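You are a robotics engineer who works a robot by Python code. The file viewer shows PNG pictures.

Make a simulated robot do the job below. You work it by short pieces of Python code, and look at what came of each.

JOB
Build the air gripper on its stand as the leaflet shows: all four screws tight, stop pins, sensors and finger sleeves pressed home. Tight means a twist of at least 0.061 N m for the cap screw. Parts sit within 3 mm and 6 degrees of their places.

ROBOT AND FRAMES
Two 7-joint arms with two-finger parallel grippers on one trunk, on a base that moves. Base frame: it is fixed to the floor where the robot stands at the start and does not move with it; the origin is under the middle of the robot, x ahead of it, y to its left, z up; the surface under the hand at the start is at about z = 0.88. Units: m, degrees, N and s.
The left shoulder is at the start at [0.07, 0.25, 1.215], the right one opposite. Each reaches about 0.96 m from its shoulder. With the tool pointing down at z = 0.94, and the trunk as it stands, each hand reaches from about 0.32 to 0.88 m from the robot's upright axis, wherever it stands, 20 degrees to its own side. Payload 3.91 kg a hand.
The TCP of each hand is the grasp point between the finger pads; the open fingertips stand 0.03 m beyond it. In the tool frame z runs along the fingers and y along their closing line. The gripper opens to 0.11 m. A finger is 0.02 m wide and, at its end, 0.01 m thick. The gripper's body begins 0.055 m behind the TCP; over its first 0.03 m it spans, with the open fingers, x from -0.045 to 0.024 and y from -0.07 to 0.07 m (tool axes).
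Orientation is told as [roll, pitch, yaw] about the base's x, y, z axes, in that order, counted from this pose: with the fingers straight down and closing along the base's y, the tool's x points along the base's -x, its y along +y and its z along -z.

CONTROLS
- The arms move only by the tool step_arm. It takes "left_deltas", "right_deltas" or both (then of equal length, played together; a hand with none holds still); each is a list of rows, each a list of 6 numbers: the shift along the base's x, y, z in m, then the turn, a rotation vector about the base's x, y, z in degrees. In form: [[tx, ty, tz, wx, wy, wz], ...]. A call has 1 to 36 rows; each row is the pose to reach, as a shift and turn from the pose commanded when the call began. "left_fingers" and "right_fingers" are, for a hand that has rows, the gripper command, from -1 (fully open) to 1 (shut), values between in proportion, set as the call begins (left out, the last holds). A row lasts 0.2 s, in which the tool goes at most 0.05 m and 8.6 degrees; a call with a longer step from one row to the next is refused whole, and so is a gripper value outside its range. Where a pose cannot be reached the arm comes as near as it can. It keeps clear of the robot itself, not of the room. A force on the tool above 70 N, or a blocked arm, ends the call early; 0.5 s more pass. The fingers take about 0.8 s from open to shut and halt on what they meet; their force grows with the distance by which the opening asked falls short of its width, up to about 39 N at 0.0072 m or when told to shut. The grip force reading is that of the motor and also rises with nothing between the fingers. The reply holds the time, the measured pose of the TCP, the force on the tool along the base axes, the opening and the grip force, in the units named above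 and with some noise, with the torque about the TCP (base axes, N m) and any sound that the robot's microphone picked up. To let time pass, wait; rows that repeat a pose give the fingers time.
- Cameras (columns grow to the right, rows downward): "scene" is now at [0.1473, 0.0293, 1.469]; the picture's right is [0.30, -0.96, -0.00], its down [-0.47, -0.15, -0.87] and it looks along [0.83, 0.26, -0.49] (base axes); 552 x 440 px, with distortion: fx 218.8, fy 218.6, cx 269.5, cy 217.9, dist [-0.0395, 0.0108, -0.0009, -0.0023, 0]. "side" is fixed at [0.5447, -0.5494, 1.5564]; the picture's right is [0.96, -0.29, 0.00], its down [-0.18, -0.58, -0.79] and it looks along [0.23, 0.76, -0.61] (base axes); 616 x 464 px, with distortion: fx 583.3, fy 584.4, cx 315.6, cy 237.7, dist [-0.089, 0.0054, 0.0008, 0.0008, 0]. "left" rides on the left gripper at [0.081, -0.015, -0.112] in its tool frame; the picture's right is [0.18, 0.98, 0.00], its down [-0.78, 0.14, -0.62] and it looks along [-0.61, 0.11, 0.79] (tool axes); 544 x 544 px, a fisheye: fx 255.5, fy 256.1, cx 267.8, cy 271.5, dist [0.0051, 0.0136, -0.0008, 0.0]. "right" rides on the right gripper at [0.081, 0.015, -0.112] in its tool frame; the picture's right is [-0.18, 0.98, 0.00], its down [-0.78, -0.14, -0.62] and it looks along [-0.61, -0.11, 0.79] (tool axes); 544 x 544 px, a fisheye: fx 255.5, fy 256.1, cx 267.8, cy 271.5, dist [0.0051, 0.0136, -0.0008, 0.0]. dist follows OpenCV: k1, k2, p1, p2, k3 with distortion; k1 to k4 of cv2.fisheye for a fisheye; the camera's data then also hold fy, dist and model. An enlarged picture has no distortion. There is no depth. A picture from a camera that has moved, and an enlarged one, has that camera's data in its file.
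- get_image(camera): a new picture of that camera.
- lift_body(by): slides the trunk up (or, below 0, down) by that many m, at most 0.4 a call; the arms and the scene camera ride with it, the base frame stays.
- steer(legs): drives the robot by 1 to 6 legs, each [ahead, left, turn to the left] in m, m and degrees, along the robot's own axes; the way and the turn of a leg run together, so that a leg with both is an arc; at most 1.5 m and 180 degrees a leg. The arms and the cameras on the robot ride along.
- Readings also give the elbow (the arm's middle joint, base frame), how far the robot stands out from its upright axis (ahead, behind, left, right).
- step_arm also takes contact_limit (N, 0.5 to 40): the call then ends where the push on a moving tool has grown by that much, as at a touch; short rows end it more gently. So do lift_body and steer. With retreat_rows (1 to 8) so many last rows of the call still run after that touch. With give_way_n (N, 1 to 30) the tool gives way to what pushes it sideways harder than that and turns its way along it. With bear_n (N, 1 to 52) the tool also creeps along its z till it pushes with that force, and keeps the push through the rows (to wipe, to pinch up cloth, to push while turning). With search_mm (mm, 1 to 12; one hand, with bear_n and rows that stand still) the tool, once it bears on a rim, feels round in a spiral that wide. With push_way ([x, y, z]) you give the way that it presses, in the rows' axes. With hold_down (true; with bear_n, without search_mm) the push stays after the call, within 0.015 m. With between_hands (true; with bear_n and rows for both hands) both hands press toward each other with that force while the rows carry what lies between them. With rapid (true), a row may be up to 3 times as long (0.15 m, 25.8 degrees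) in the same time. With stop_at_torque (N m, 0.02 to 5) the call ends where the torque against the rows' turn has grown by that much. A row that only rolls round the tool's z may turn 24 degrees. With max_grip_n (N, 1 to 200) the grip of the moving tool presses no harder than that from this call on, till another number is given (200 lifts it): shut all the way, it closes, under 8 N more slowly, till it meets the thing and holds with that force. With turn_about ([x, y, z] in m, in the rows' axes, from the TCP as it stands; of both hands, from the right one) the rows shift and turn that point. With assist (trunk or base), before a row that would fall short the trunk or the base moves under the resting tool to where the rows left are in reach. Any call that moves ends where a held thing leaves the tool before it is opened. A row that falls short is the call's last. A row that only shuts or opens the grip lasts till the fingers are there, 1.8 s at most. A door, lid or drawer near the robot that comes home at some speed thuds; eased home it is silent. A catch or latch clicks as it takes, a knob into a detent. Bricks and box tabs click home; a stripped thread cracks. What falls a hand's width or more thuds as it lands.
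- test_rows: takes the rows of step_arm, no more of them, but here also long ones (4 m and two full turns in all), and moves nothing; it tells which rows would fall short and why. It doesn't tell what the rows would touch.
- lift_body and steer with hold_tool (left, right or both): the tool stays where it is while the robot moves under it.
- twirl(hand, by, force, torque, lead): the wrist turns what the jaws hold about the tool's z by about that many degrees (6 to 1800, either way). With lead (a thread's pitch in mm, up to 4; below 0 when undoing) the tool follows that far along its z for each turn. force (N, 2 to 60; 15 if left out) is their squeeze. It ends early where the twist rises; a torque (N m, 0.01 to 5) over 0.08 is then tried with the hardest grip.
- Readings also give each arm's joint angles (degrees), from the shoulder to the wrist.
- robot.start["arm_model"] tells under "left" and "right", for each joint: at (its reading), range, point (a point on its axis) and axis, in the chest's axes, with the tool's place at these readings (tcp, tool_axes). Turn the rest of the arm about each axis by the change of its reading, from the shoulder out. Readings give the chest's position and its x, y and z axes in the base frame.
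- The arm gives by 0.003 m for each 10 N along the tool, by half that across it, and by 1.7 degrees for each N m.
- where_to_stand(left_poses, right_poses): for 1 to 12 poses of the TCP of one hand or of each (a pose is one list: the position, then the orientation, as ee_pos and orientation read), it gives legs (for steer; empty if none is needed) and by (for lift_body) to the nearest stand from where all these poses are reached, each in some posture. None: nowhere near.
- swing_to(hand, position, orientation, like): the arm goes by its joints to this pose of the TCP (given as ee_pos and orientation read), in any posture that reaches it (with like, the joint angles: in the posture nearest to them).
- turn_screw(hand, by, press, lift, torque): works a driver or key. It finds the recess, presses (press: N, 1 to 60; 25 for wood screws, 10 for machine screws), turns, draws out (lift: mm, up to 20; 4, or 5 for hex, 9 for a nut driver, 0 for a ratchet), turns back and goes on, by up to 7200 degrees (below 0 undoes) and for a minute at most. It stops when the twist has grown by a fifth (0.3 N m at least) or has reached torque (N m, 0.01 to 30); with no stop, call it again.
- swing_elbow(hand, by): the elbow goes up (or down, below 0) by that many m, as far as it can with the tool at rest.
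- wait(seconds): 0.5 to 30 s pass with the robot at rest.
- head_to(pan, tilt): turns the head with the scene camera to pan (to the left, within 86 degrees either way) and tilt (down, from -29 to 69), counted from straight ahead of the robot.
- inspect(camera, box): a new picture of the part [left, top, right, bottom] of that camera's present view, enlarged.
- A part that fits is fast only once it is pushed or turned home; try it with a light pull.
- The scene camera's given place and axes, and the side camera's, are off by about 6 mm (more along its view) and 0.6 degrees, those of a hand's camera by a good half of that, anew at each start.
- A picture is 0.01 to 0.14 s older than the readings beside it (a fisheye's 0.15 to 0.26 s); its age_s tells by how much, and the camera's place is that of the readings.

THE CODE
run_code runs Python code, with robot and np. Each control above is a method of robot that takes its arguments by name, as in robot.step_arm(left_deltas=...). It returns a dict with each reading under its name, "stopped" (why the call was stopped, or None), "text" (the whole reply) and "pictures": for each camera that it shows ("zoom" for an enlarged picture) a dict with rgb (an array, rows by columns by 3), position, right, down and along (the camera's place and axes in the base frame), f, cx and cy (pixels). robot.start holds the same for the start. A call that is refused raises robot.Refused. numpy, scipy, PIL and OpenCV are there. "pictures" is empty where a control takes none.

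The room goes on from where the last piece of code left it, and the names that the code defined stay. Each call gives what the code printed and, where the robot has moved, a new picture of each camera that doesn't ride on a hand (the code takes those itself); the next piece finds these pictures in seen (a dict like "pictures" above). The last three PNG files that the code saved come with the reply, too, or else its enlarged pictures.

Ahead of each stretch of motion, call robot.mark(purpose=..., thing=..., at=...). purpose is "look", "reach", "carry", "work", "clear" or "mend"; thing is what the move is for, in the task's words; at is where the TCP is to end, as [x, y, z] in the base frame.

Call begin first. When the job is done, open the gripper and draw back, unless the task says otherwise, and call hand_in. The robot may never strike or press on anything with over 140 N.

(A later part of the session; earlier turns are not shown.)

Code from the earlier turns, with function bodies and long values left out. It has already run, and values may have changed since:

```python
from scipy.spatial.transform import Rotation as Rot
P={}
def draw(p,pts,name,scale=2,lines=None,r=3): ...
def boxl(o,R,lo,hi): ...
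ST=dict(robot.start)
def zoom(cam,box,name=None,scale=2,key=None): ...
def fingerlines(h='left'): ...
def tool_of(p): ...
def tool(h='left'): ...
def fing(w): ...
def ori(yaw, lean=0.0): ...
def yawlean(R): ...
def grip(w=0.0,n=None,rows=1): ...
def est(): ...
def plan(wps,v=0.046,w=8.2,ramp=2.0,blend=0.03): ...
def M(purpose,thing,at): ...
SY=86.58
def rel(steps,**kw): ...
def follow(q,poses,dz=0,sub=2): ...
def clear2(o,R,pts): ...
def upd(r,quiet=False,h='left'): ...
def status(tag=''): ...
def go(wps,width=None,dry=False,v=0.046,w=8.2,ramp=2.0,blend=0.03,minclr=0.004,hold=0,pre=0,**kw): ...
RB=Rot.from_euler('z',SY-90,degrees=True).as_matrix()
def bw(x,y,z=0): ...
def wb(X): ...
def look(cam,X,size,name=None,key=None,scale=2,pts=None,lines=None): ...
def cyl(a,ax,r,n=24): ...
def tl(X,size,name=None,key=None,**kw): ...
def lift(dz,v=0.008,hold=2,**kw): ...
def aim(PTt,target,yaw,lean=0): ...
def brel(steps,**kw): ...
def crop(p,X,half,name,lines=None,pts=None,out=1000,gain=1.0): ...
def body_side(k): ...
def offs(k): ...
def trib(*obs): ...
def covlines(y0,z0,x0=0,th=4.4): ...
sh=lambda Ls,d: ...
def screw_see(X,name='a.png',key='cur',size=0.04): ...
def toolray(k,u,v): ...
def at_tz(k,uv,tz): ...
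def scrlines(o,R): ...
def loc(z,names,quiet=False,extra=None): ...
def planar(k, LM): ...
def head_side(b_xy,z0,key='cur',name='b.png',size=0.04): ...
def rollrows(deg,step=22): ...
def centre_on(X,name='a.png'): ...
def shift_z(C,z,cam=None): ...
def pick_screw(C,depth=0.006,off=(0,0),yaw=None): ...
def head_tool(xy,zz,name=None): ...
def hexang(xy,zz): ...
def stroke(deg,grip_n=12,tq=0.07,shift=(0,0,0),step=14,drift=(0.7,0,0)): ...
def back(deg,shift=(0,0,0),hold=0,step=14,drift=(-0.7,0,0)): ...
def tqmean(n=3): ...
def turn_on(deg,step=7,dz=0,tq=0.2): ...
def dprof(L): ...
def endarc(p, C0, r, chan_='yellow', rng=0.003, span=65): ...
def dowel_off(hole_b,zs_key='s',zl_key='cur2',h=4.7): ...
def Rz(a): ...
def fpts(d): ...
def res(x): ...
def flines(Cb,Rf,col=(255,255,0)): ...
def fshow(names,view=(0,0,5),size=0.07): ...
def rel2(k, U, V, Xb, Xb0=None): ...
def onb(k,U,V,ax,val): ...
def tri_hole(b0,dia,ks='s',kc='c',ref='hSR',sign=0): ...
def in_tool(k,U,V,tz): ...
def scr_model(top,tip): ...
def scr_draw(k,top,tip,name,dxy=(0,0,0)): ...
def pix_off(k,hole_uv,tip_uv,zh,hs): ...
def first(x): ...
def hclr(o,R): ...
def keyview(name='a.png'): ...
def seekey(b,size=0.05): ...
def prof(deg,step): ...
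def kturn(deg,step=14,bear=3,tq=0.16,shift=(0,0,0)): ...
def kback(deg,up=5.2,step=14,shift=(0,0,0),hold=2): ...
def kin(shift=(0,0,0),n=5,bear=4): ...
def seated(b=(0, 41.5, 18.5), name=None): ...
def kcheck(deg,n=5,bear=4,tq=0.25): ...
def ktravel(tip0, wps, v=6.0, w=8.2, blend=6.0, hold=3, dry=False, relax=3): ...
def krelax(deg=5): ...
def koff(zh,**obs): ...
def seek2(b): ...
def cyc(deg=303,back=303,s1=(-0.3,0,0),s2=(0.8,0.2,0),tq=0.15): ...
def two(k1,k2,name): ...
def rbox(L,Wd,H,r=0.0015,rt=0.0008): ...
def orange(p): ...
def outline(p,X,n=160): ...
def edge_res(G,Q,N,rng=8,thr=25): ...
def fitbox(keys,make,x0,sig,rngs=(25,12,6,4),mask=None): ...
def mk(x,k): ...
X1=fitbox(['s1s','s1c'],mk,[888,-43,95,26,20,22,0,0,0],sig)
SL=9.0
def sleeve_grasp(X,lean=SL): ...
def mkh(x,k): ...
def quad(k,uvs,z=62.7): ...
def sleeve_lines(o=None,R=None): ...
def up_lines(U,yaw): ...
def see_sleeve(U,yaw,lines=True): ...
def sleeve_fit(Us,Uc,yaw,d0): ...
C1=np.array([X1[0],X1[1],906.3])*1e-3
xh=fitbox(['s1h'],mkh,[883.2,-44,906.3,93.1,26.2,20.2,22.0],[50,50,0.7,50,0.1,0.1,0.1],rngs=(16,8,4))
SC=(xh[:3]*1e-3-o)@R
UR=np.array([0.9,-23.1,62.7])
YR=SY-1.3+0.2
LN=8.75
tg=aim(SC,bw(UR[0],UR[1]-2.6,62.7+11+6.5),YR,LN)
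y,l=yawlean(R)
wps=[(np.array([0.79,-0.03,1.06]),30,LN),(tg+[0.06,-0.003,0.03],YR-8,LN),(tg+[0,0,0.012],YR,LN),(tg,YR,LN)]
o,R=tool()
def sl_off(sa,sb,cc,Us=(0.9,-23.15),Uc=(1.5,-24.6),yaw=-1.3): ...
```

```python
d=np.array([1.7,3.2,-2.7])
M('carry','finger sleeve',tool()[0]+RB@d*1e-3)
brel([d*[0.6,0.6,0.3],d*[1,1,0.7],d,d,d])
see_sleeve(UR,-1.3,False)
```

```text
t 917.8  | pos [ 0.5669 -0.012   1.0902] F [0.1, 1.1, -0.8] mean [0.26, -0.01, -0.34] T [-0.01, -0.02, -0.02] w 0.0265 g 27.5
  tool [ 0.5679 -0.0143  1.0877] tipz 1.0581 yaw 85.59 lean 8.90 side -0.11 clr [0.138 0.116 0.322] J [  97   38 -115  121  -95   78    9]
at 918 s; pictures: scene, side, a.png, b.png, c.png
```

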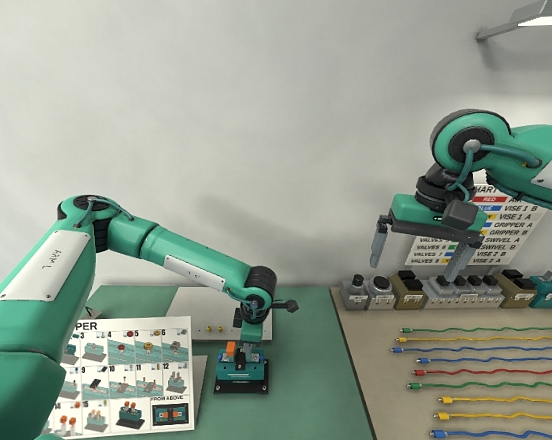

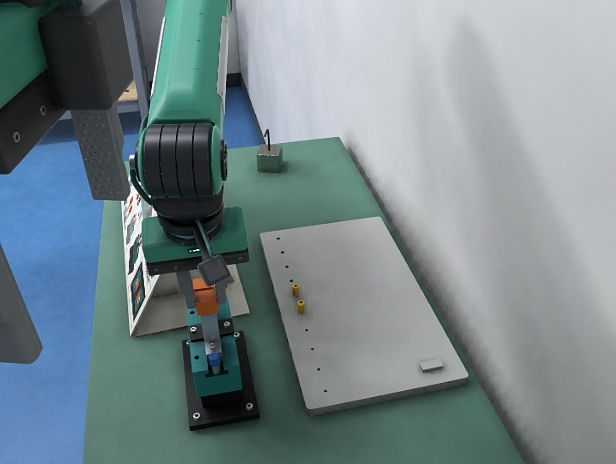

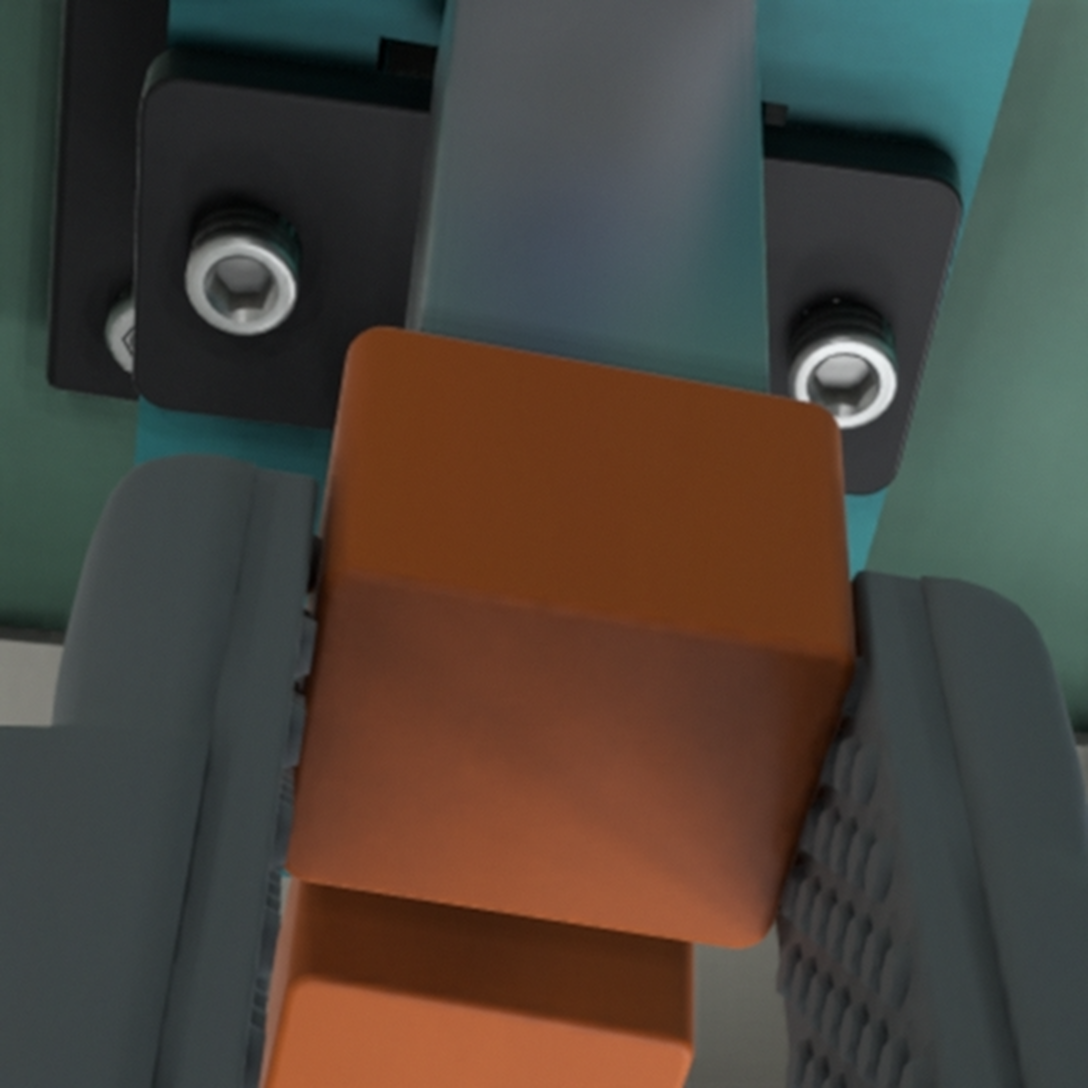

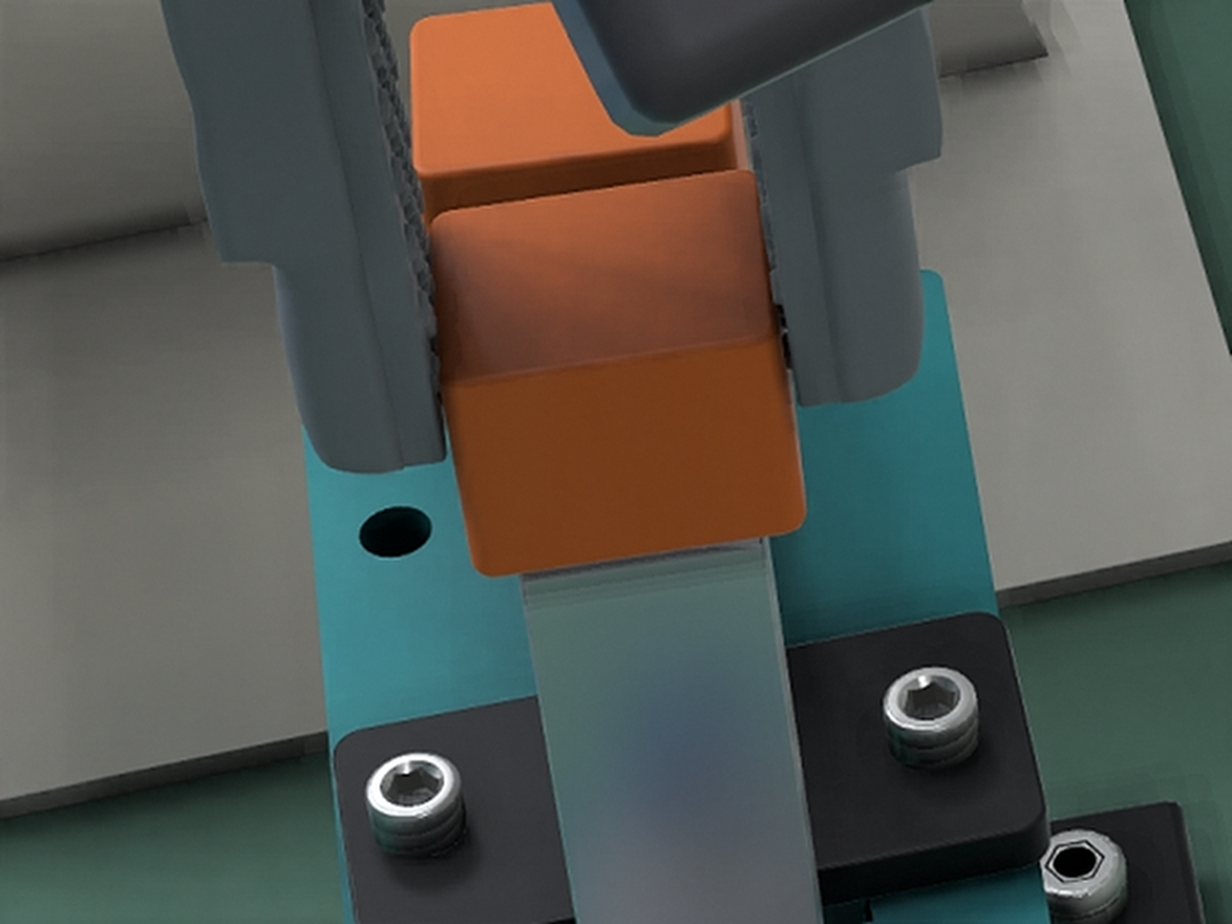

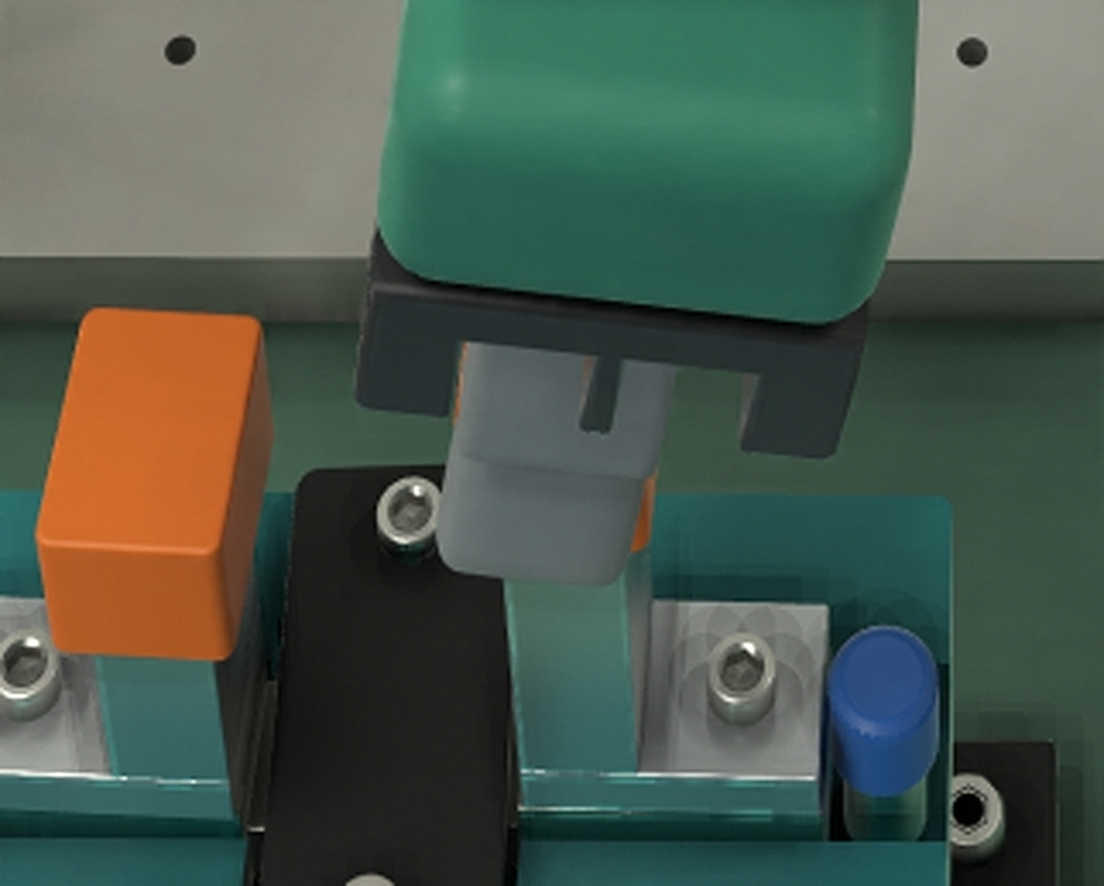

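```python
x=sl_off((476,579),(808,529),(650,552))
if np.abs(x[:2]).max()<0.9:
    o,R=tool(); M('work','finger sleeve',o+[0,0,-0.020])
    z0=np.array(ST['left_ee_pos'])
    r=brel([[-x[0],-x[1],0]]*6,bear_n=5,push_way=[0,0,-1])
    print('sank',((np.array(ST['left_ee_pos'])-z0)*1e3).round(1))
    look('side',bw(0,-23,55),0.075,'b.png','s1')
```

```text
sleeve - upright [ 0.12 -0.16  2.2 ] res [ 0.2   0.05 -0.29 -0.08  0.08  0.04]
yaw -1.01
t 919.4  | pos [ 0.568  -0.0119  1.0804] F [-0.2, 0.0, 0.8] mean [-0.22, -0.04, 0.19] T [-0.03, -0.01, 0.03] w 0.0265 g 27.2
  tool [ 0.5693 -0.0135  1.079 ] tipz 1.0494 yaw 85.49 lean 9.06 side -0.11 clr [0.131 0.114 0.32 ] J [  96   38 -116  121  -96   78    9]
sank [ 1.1  0.1 -9.8]
at 919 s; pictures: scene, side, b.png
```

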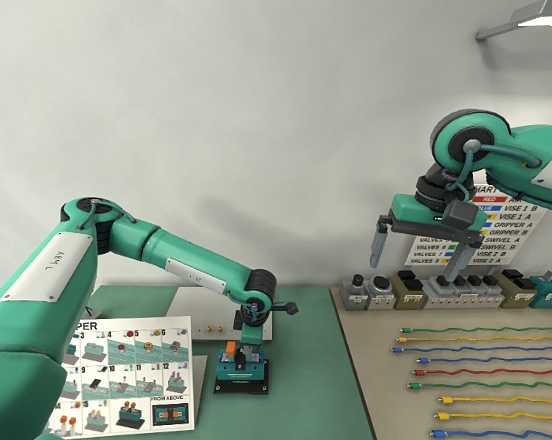

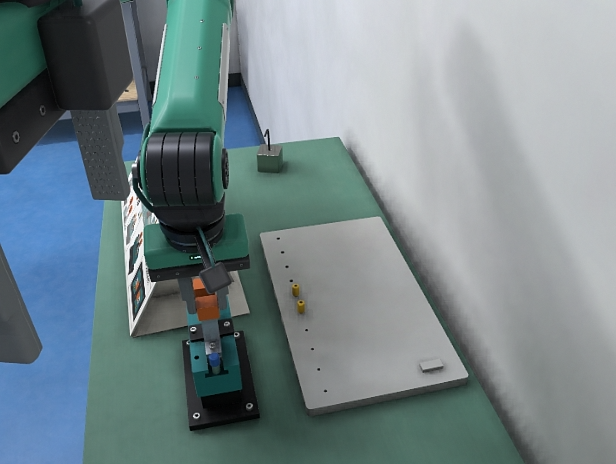

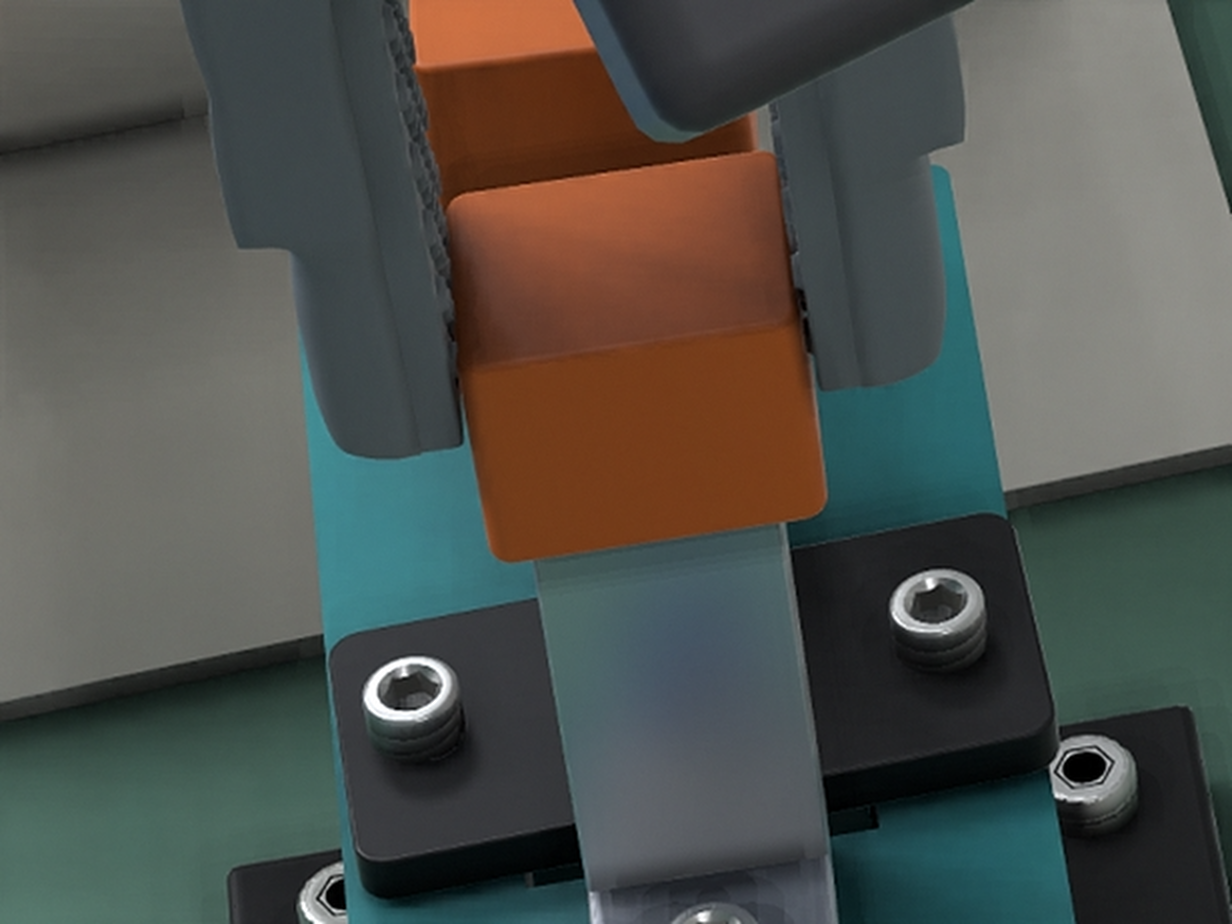

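```python
z0=np.array(ST['left_ee_pos'])
r=brel([[0,0,-z] for z in (2,5,8,10,11.5,13,14.5,16)],contact_limit=9)
print('sank',((np.array(ST['left_ee_pos'])-z0)*1e3).round(1))
look('side',bw(0,-23,55),0.075,'a.png','s0')
if 'snap' in r['text']:
    z0=np.array(ST['left_ee_pos'])
    r=rel([[0,0,0]]*6,bear_n=1.5,push_way=[0,0,1])
    print('rose',((np.array(ST['left_ee_pos'])-z0)*1e3).round(1))
    look('side',bw(0,-23,55),0.075,'b.png','s1')
```

```text
t 921.5 STOP stopped in row 8 (left hand): the force on the tool changed by as much as was asked; the commanded pose now li | pos [ 0.5673 -0.0135  1.0702] F [-0.8, -0.3, -0.1] mean None T [0.02, 0.01, -0.03] w 0.0265 g 27.0
   > heard: snap
  tool [ 0.5685 -0.0125  1.0697] tipz 1.0400 yaw 85.50 lean 8.98 side -0.07 clr [0.123 0.113 0.321] J [  95   38 -116  120  -98   77    9]
sank [ -0.7  -1.6 -10.2]
t 923.0  | pos [ 0.5672 -0.0131  1.0705] F [-0.4, 0.4, -2.2] mean [-0.35, 0.18, -1.63] T [0.01, 0.05, 0.01] w 0.0265 g 27.4
  tool [ 0.5685 -0.0122  1.0699] tipz 1.0403 yaw 85.48 lean 9.01 side -0.11 clr [0.123 0.113 0.321] J [  95   38 -116  120  -98   77    9]
rose [-0.1  0.4  0.3]
at 923 s; pictures: scene, side, a.png, b.png
```

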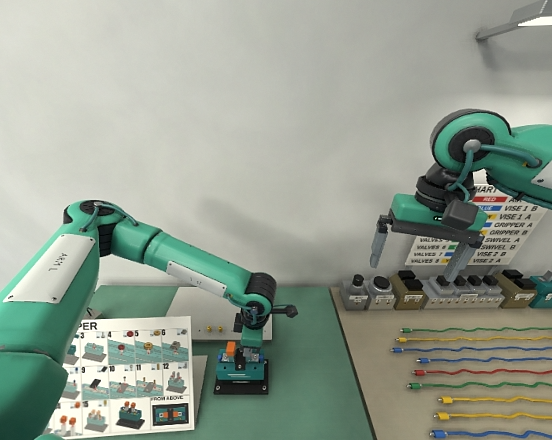

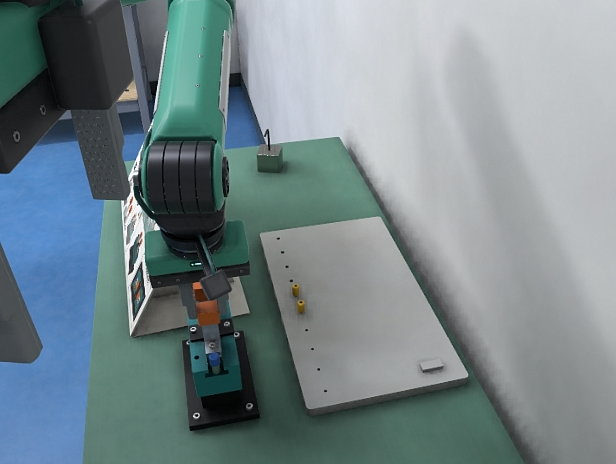

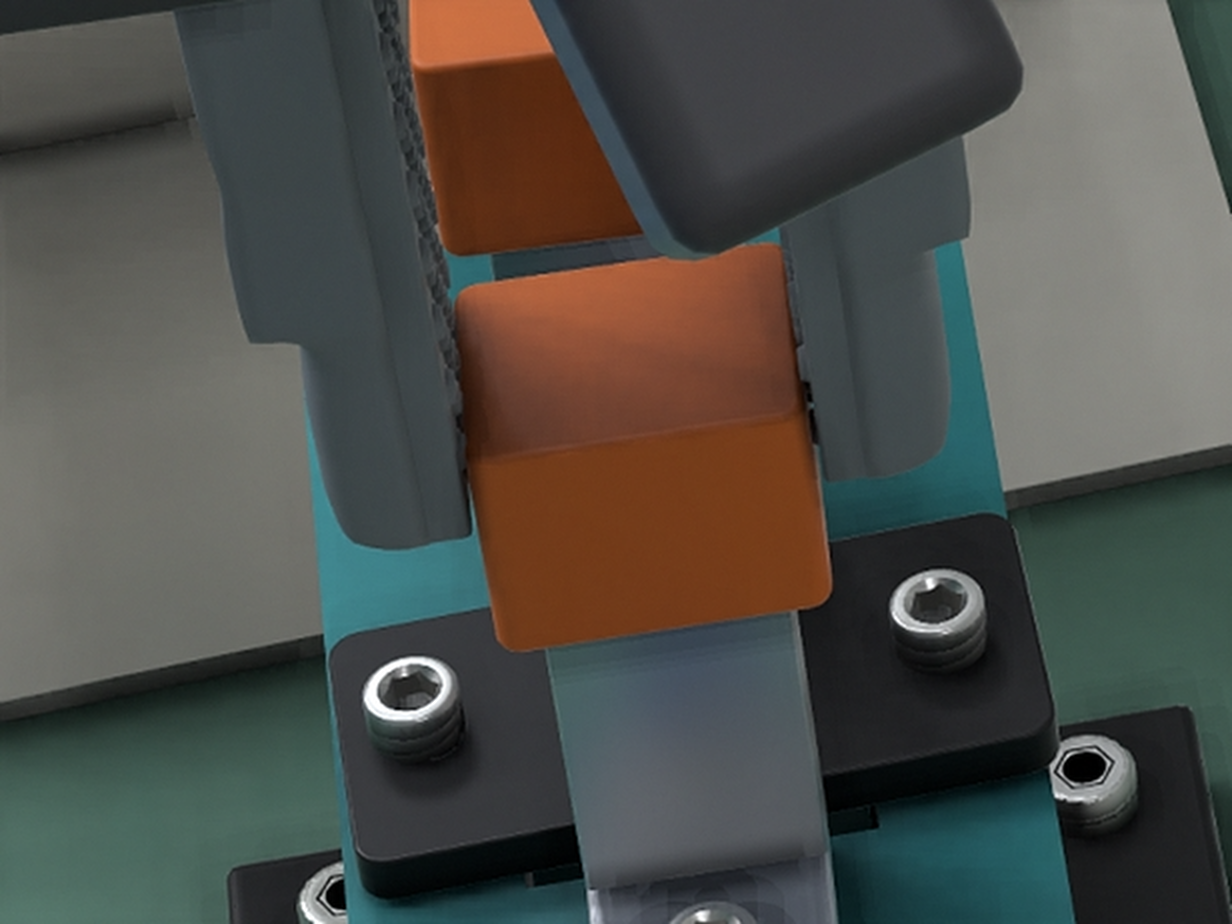

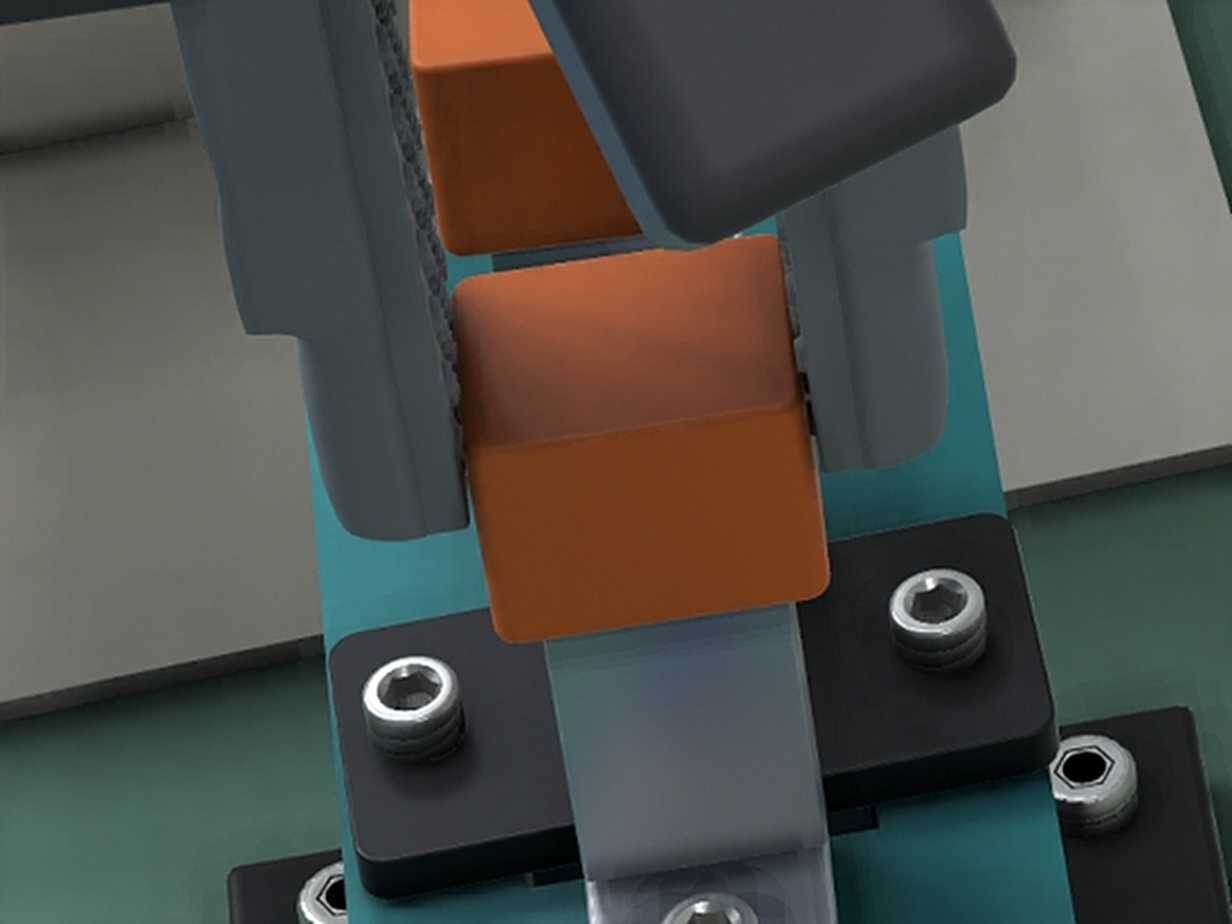

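```python
import inspect
status()
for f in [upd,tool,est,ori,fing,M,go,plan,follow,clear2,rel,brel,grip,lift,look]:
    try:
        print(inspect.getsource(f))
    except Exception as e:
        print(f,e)
```

```text
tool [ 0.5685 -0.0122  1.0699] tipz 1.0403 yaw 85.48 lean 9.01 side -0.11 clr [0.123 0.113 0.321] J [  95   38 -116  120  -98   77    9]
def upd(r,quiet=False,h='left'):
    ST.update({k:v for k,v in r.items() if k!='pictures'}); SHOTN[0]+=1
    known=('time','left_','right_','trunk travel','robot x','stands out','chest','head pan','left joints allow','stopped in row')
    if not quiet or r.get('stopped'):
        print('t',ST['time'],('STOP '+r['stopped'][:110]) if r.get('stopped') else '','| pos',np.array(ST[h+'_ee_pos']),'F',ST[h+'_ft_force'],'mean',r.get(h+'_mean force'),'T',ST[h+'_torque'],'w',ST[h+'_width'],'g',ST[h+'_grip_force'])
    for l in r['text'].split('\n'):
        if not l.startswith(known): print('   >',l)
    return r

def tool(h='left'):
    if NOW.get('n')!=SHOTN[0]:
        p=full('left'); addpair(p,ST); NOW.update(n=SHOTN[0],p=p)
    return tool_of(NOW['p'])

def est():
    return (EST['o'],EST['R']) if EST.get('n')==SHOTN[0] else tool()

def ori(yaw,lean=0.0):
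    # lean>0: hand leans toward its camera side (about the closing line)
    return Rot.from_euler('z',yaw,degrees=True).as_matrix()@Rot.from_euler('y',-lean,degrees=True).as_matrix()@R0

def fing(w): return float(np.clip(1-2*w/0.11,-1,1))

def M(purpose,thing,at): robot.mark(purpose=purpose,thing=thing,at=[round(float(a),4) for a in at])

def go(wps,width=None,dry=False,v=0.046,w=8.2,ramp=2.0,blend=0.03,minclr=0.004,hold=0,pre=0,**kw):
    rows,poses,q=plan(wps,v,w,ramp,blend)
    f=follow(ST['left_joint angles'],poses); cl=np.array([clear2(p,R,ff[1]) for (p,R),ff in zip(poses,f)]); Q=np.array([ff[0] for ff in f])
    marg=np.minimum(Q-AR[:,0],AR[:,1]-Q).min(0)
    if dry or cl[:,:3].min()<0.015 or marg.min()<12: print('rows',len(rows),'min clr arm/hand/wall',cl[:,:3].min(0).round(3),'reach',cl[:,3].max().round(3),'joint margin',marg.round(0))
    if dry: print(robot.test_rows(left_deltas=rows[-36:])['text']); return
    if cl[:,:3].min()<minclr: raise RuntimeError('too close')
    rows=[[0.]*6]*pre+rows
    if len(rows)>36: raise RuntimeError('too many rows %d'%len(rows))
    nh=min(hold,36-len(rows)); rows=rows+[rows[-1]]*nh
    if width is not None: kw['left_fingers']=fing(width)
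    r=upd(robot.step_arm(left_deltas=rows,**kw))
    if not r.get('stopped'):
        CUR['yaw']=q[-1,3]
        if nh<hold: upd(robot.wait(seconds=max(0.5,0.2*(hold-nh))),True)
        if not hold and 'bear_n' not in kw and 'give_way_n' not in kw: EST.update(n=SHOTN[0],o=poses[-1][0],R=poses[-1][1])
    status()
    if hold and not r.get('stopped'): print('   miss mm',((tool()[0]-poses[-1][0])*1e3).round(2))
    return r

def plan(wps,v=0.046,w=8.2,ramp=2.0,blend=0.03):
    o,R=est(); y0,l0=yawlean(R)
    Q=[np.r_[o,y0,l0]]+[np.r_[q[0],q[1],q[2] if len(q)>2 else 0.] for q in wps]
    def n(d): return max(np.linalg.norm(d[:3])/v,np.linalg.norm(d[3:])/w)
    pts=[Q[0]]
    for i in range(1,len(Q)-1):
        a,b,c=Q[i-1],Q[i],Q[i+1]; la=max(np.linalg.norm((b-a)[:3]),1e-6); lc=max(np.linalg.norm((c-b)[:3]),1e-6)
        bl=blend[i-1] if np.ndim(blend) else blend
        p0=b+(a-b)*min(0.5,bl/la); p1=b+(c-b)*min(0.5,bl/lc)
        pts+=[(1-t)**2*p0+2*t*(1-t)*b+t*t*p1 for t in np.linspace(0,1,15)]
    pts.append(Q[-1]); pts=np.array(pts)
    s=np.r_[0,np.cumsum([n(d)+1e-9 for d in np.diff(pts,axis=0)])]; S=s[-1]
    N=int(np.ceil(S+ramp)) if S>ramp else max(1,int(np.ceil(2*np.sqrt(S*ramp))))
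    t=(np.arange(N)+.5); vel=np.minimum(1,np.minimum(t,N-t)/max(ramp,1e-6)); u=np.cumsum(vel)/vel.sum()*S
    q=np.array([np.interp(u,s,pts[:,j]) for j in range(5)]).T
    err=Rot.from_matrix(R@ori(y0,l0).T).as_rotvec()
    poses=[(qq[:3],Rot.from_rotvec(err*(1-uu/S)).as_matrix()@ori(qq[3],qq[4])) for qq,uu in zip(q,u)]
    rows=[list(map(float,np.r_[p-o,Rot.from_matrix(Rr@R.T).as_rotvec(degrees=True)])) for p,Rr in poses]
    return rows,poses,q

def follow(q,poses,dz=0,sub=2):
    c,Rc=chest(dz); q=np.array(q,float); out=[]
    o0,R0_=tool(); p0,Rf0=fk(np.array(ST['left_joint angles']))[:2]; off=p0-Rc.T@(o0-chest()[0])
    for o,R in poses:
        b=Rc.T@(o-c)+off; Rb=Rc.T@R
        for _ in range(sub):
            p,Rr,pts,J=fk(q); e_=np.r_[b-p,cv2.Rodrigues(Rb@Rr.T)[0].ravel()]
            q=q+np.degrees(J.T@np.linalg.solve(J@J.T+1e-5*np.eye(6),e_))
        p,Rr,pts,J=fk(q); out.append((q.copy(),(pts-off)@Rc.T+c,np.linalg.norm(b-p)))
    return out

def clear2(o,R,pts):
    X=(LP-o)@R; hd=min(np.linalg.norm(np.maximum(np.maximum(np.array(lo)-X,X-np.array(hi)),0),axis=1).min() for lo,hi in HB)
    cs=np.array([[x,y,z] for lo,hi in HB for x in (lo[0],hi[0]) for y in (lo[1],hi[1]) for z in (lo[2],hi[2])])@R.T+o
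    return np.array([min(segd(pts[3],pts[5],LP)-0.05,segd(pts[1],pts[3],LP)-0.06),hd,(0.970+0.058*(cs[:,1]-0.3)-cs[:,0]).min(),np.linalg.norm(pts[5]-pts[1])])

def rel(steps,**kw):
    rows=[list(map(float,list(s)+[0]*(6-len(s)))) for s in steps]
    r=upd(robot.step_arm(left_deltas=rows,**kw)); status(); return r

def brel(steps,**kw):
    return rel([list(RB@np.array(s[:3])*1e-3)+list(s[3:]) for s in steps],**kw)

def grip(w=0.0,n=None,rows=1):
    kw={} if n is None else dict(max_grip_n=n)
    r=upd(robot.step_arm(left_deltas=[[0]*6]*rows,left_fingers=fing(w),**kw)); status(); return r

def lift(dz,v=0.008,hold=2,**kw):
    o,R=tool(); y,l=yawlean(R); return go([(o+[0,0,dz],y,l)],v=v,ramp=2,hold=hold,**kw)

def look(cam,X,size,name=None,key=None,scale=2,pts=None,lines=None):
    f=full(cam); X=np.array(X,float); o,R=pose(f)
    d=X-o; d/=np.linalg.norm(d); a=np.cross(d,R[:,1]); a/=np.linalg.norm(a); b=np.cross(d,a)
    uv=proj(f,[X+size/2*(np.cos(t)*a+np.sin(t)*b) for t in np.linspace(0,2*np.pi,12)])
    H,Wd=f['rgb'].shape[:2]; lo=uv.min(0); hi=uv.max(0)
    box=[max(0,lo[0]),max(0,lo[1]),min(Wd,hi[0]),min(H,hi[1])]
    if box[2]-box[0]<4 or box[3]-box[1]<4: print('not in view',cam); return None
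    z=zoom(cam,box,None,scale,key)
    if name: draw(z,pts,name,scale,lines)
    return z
at 923 s; pictures: none, as the robot has not moved
```

```python
from PIL import Image
a=robot.get_image(camera='scene')['pictures']['scene']; b=robot.get_image(camera='side')['pictures']['side']; c=robot.get_image(camera='left')['pictures']['left']
for n_,p_ in (('a',a),('b',b),('c',c)):
    im=Image.fromarray(p_['rgb']); im.resize((im.width*2,im.height*2),Image.LANCZOS).save(n_+'.png')
import os
print(sorted([f for f in os.listdir('.') if 'leaf' in f.lower()]))
```

```text
[]
at 923 s; pictures: a.png, b.png, c.png
```

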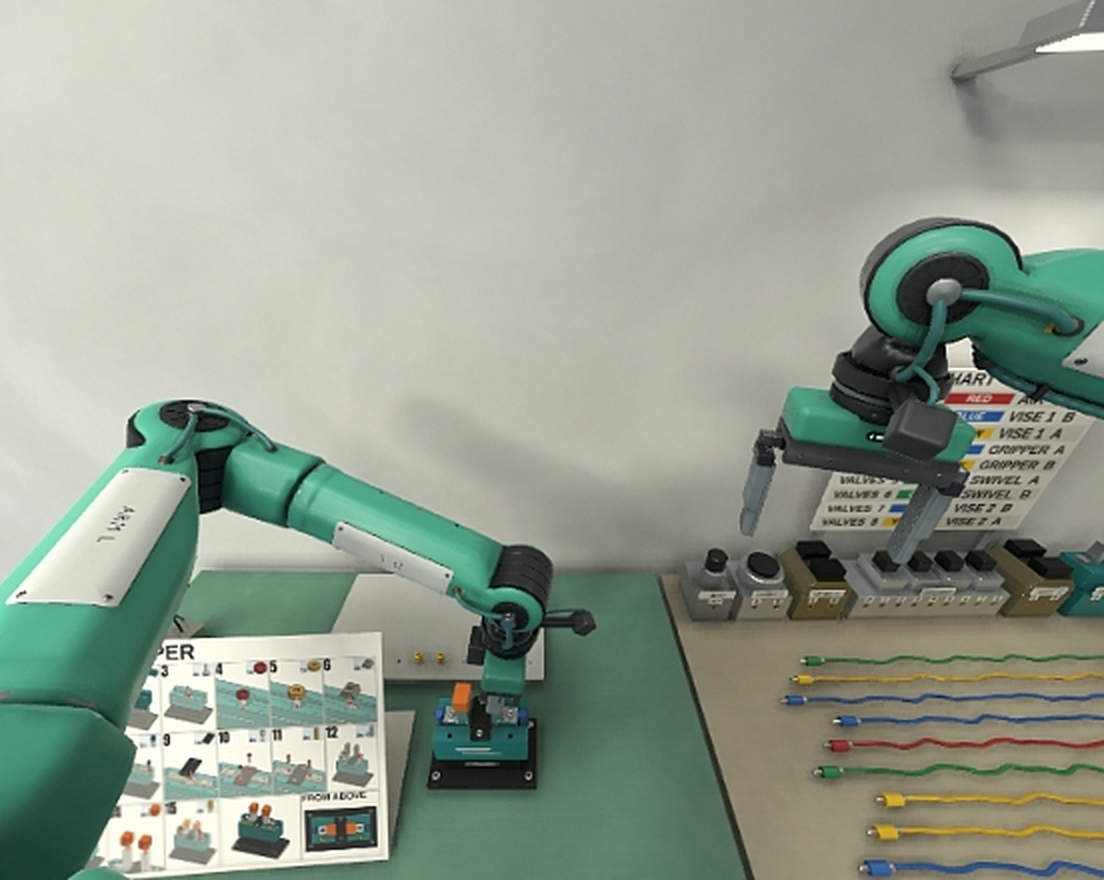

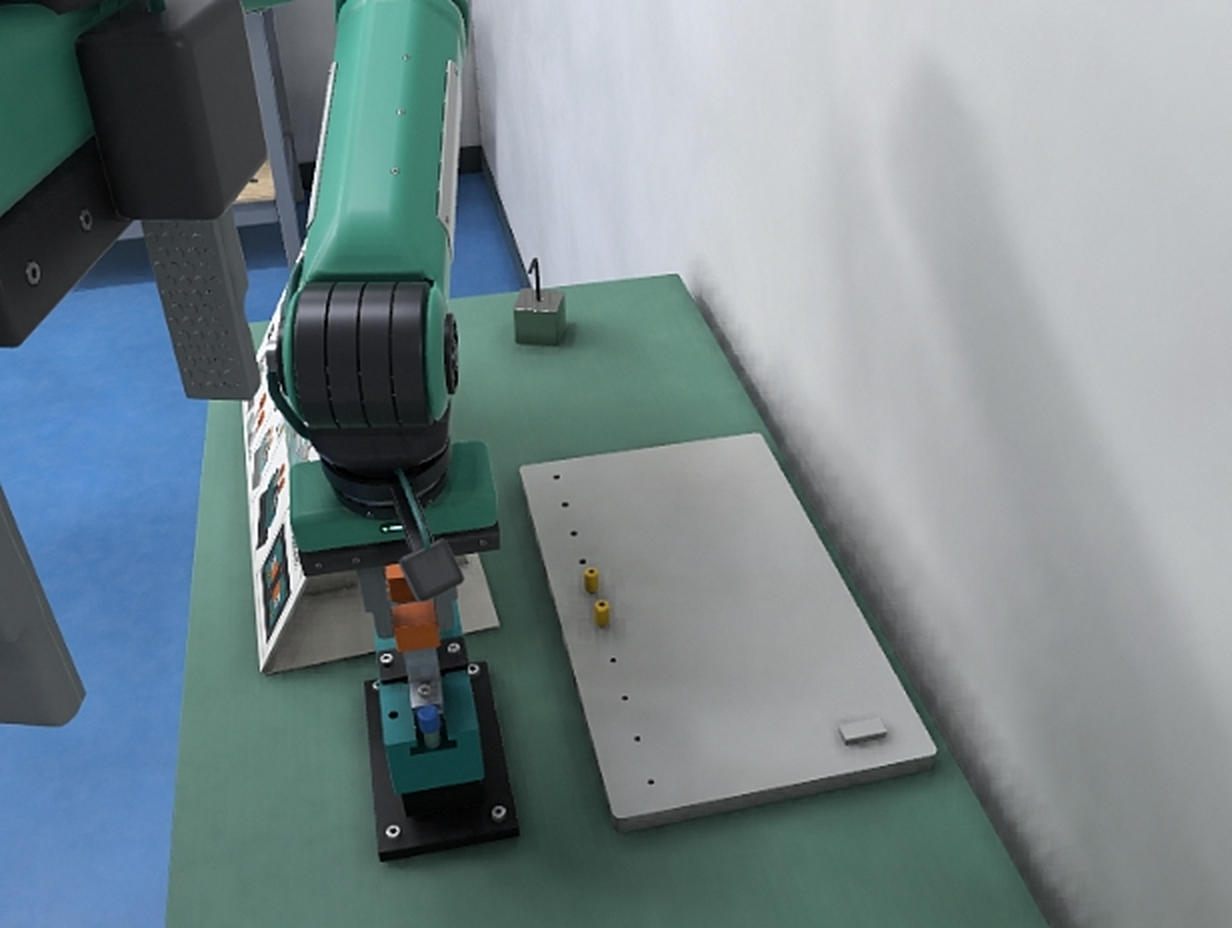

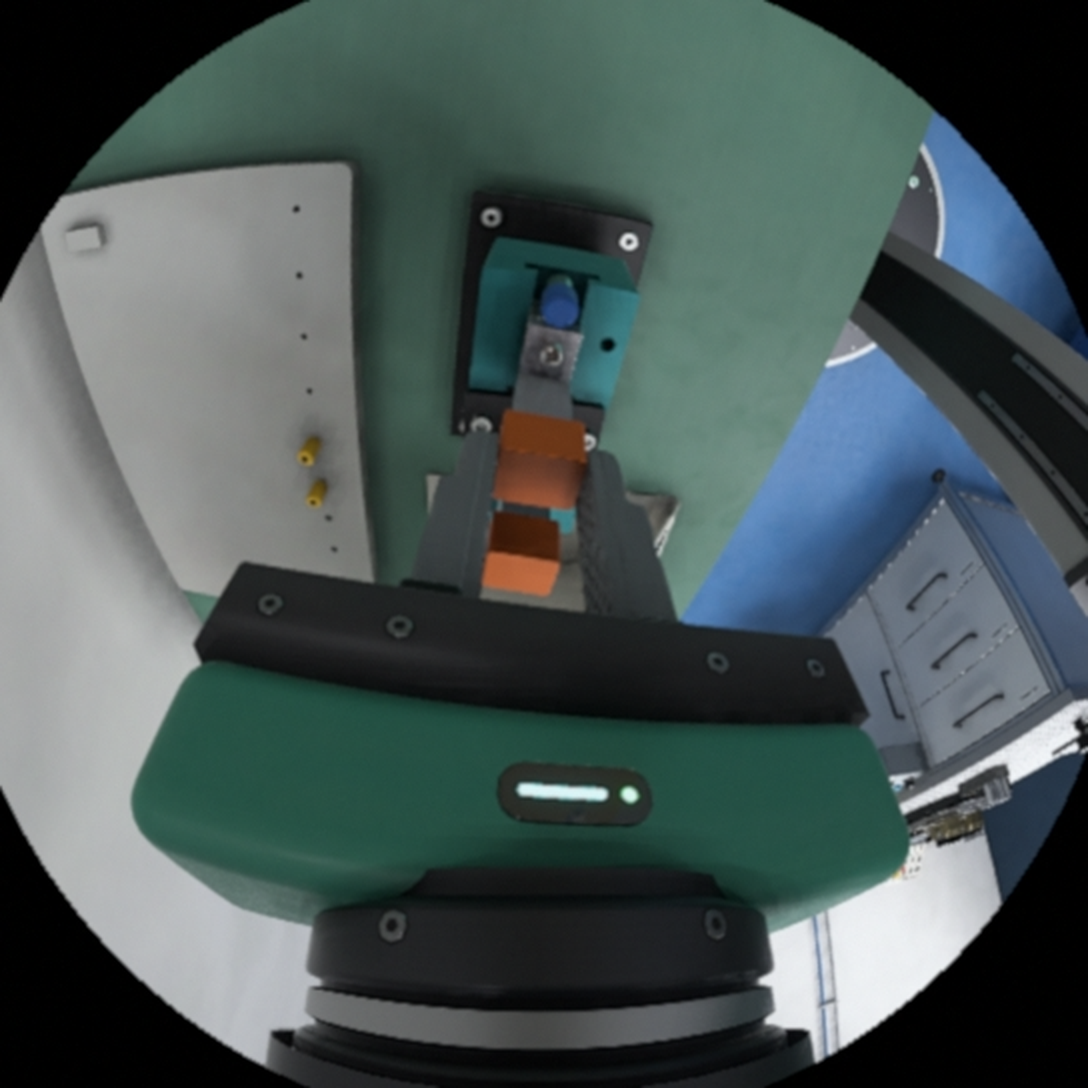

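```python
z=zoom('scene',[50,390,196,440],'a',3,'lf')
z=zoom('side',[270,270,330,325],'b',2,'sens')
z=zoom('left',[135,205,185,265],'c',2,'senl')
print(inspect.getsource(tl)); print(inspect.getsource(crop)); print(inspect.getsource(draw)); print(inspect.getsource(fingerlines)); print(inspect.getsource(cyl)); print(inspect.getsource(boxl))
```

```text
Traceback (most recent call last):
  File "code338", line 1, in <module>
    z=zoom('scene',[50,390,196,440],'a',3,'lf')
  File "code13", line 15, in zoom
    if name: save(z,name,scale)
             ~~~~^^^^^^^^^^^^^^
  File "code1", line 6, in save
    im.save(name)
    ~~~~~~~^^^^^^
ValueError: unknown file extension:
at 923 s; pictures: 2187_zoom.png
```

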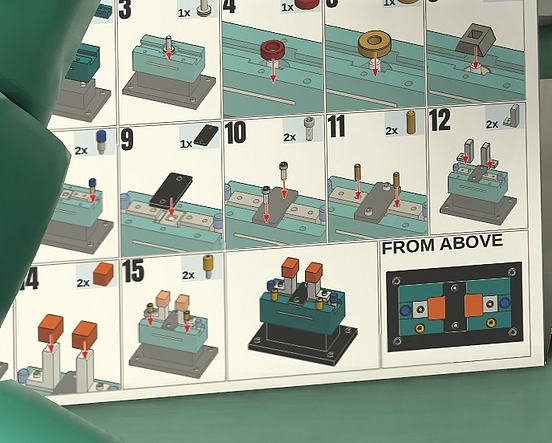

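```python
z=zoom('scene',[78,396,150,440],'a.png',2,'lf')
z=zoom('side',[270,270,330,325],'b.png',2,'sens')
z=zoom('left',[135,205,185,265],'c.png',2,'senl')
```

```text
at 923 s; pictures: a.png, b.png, c.png
```

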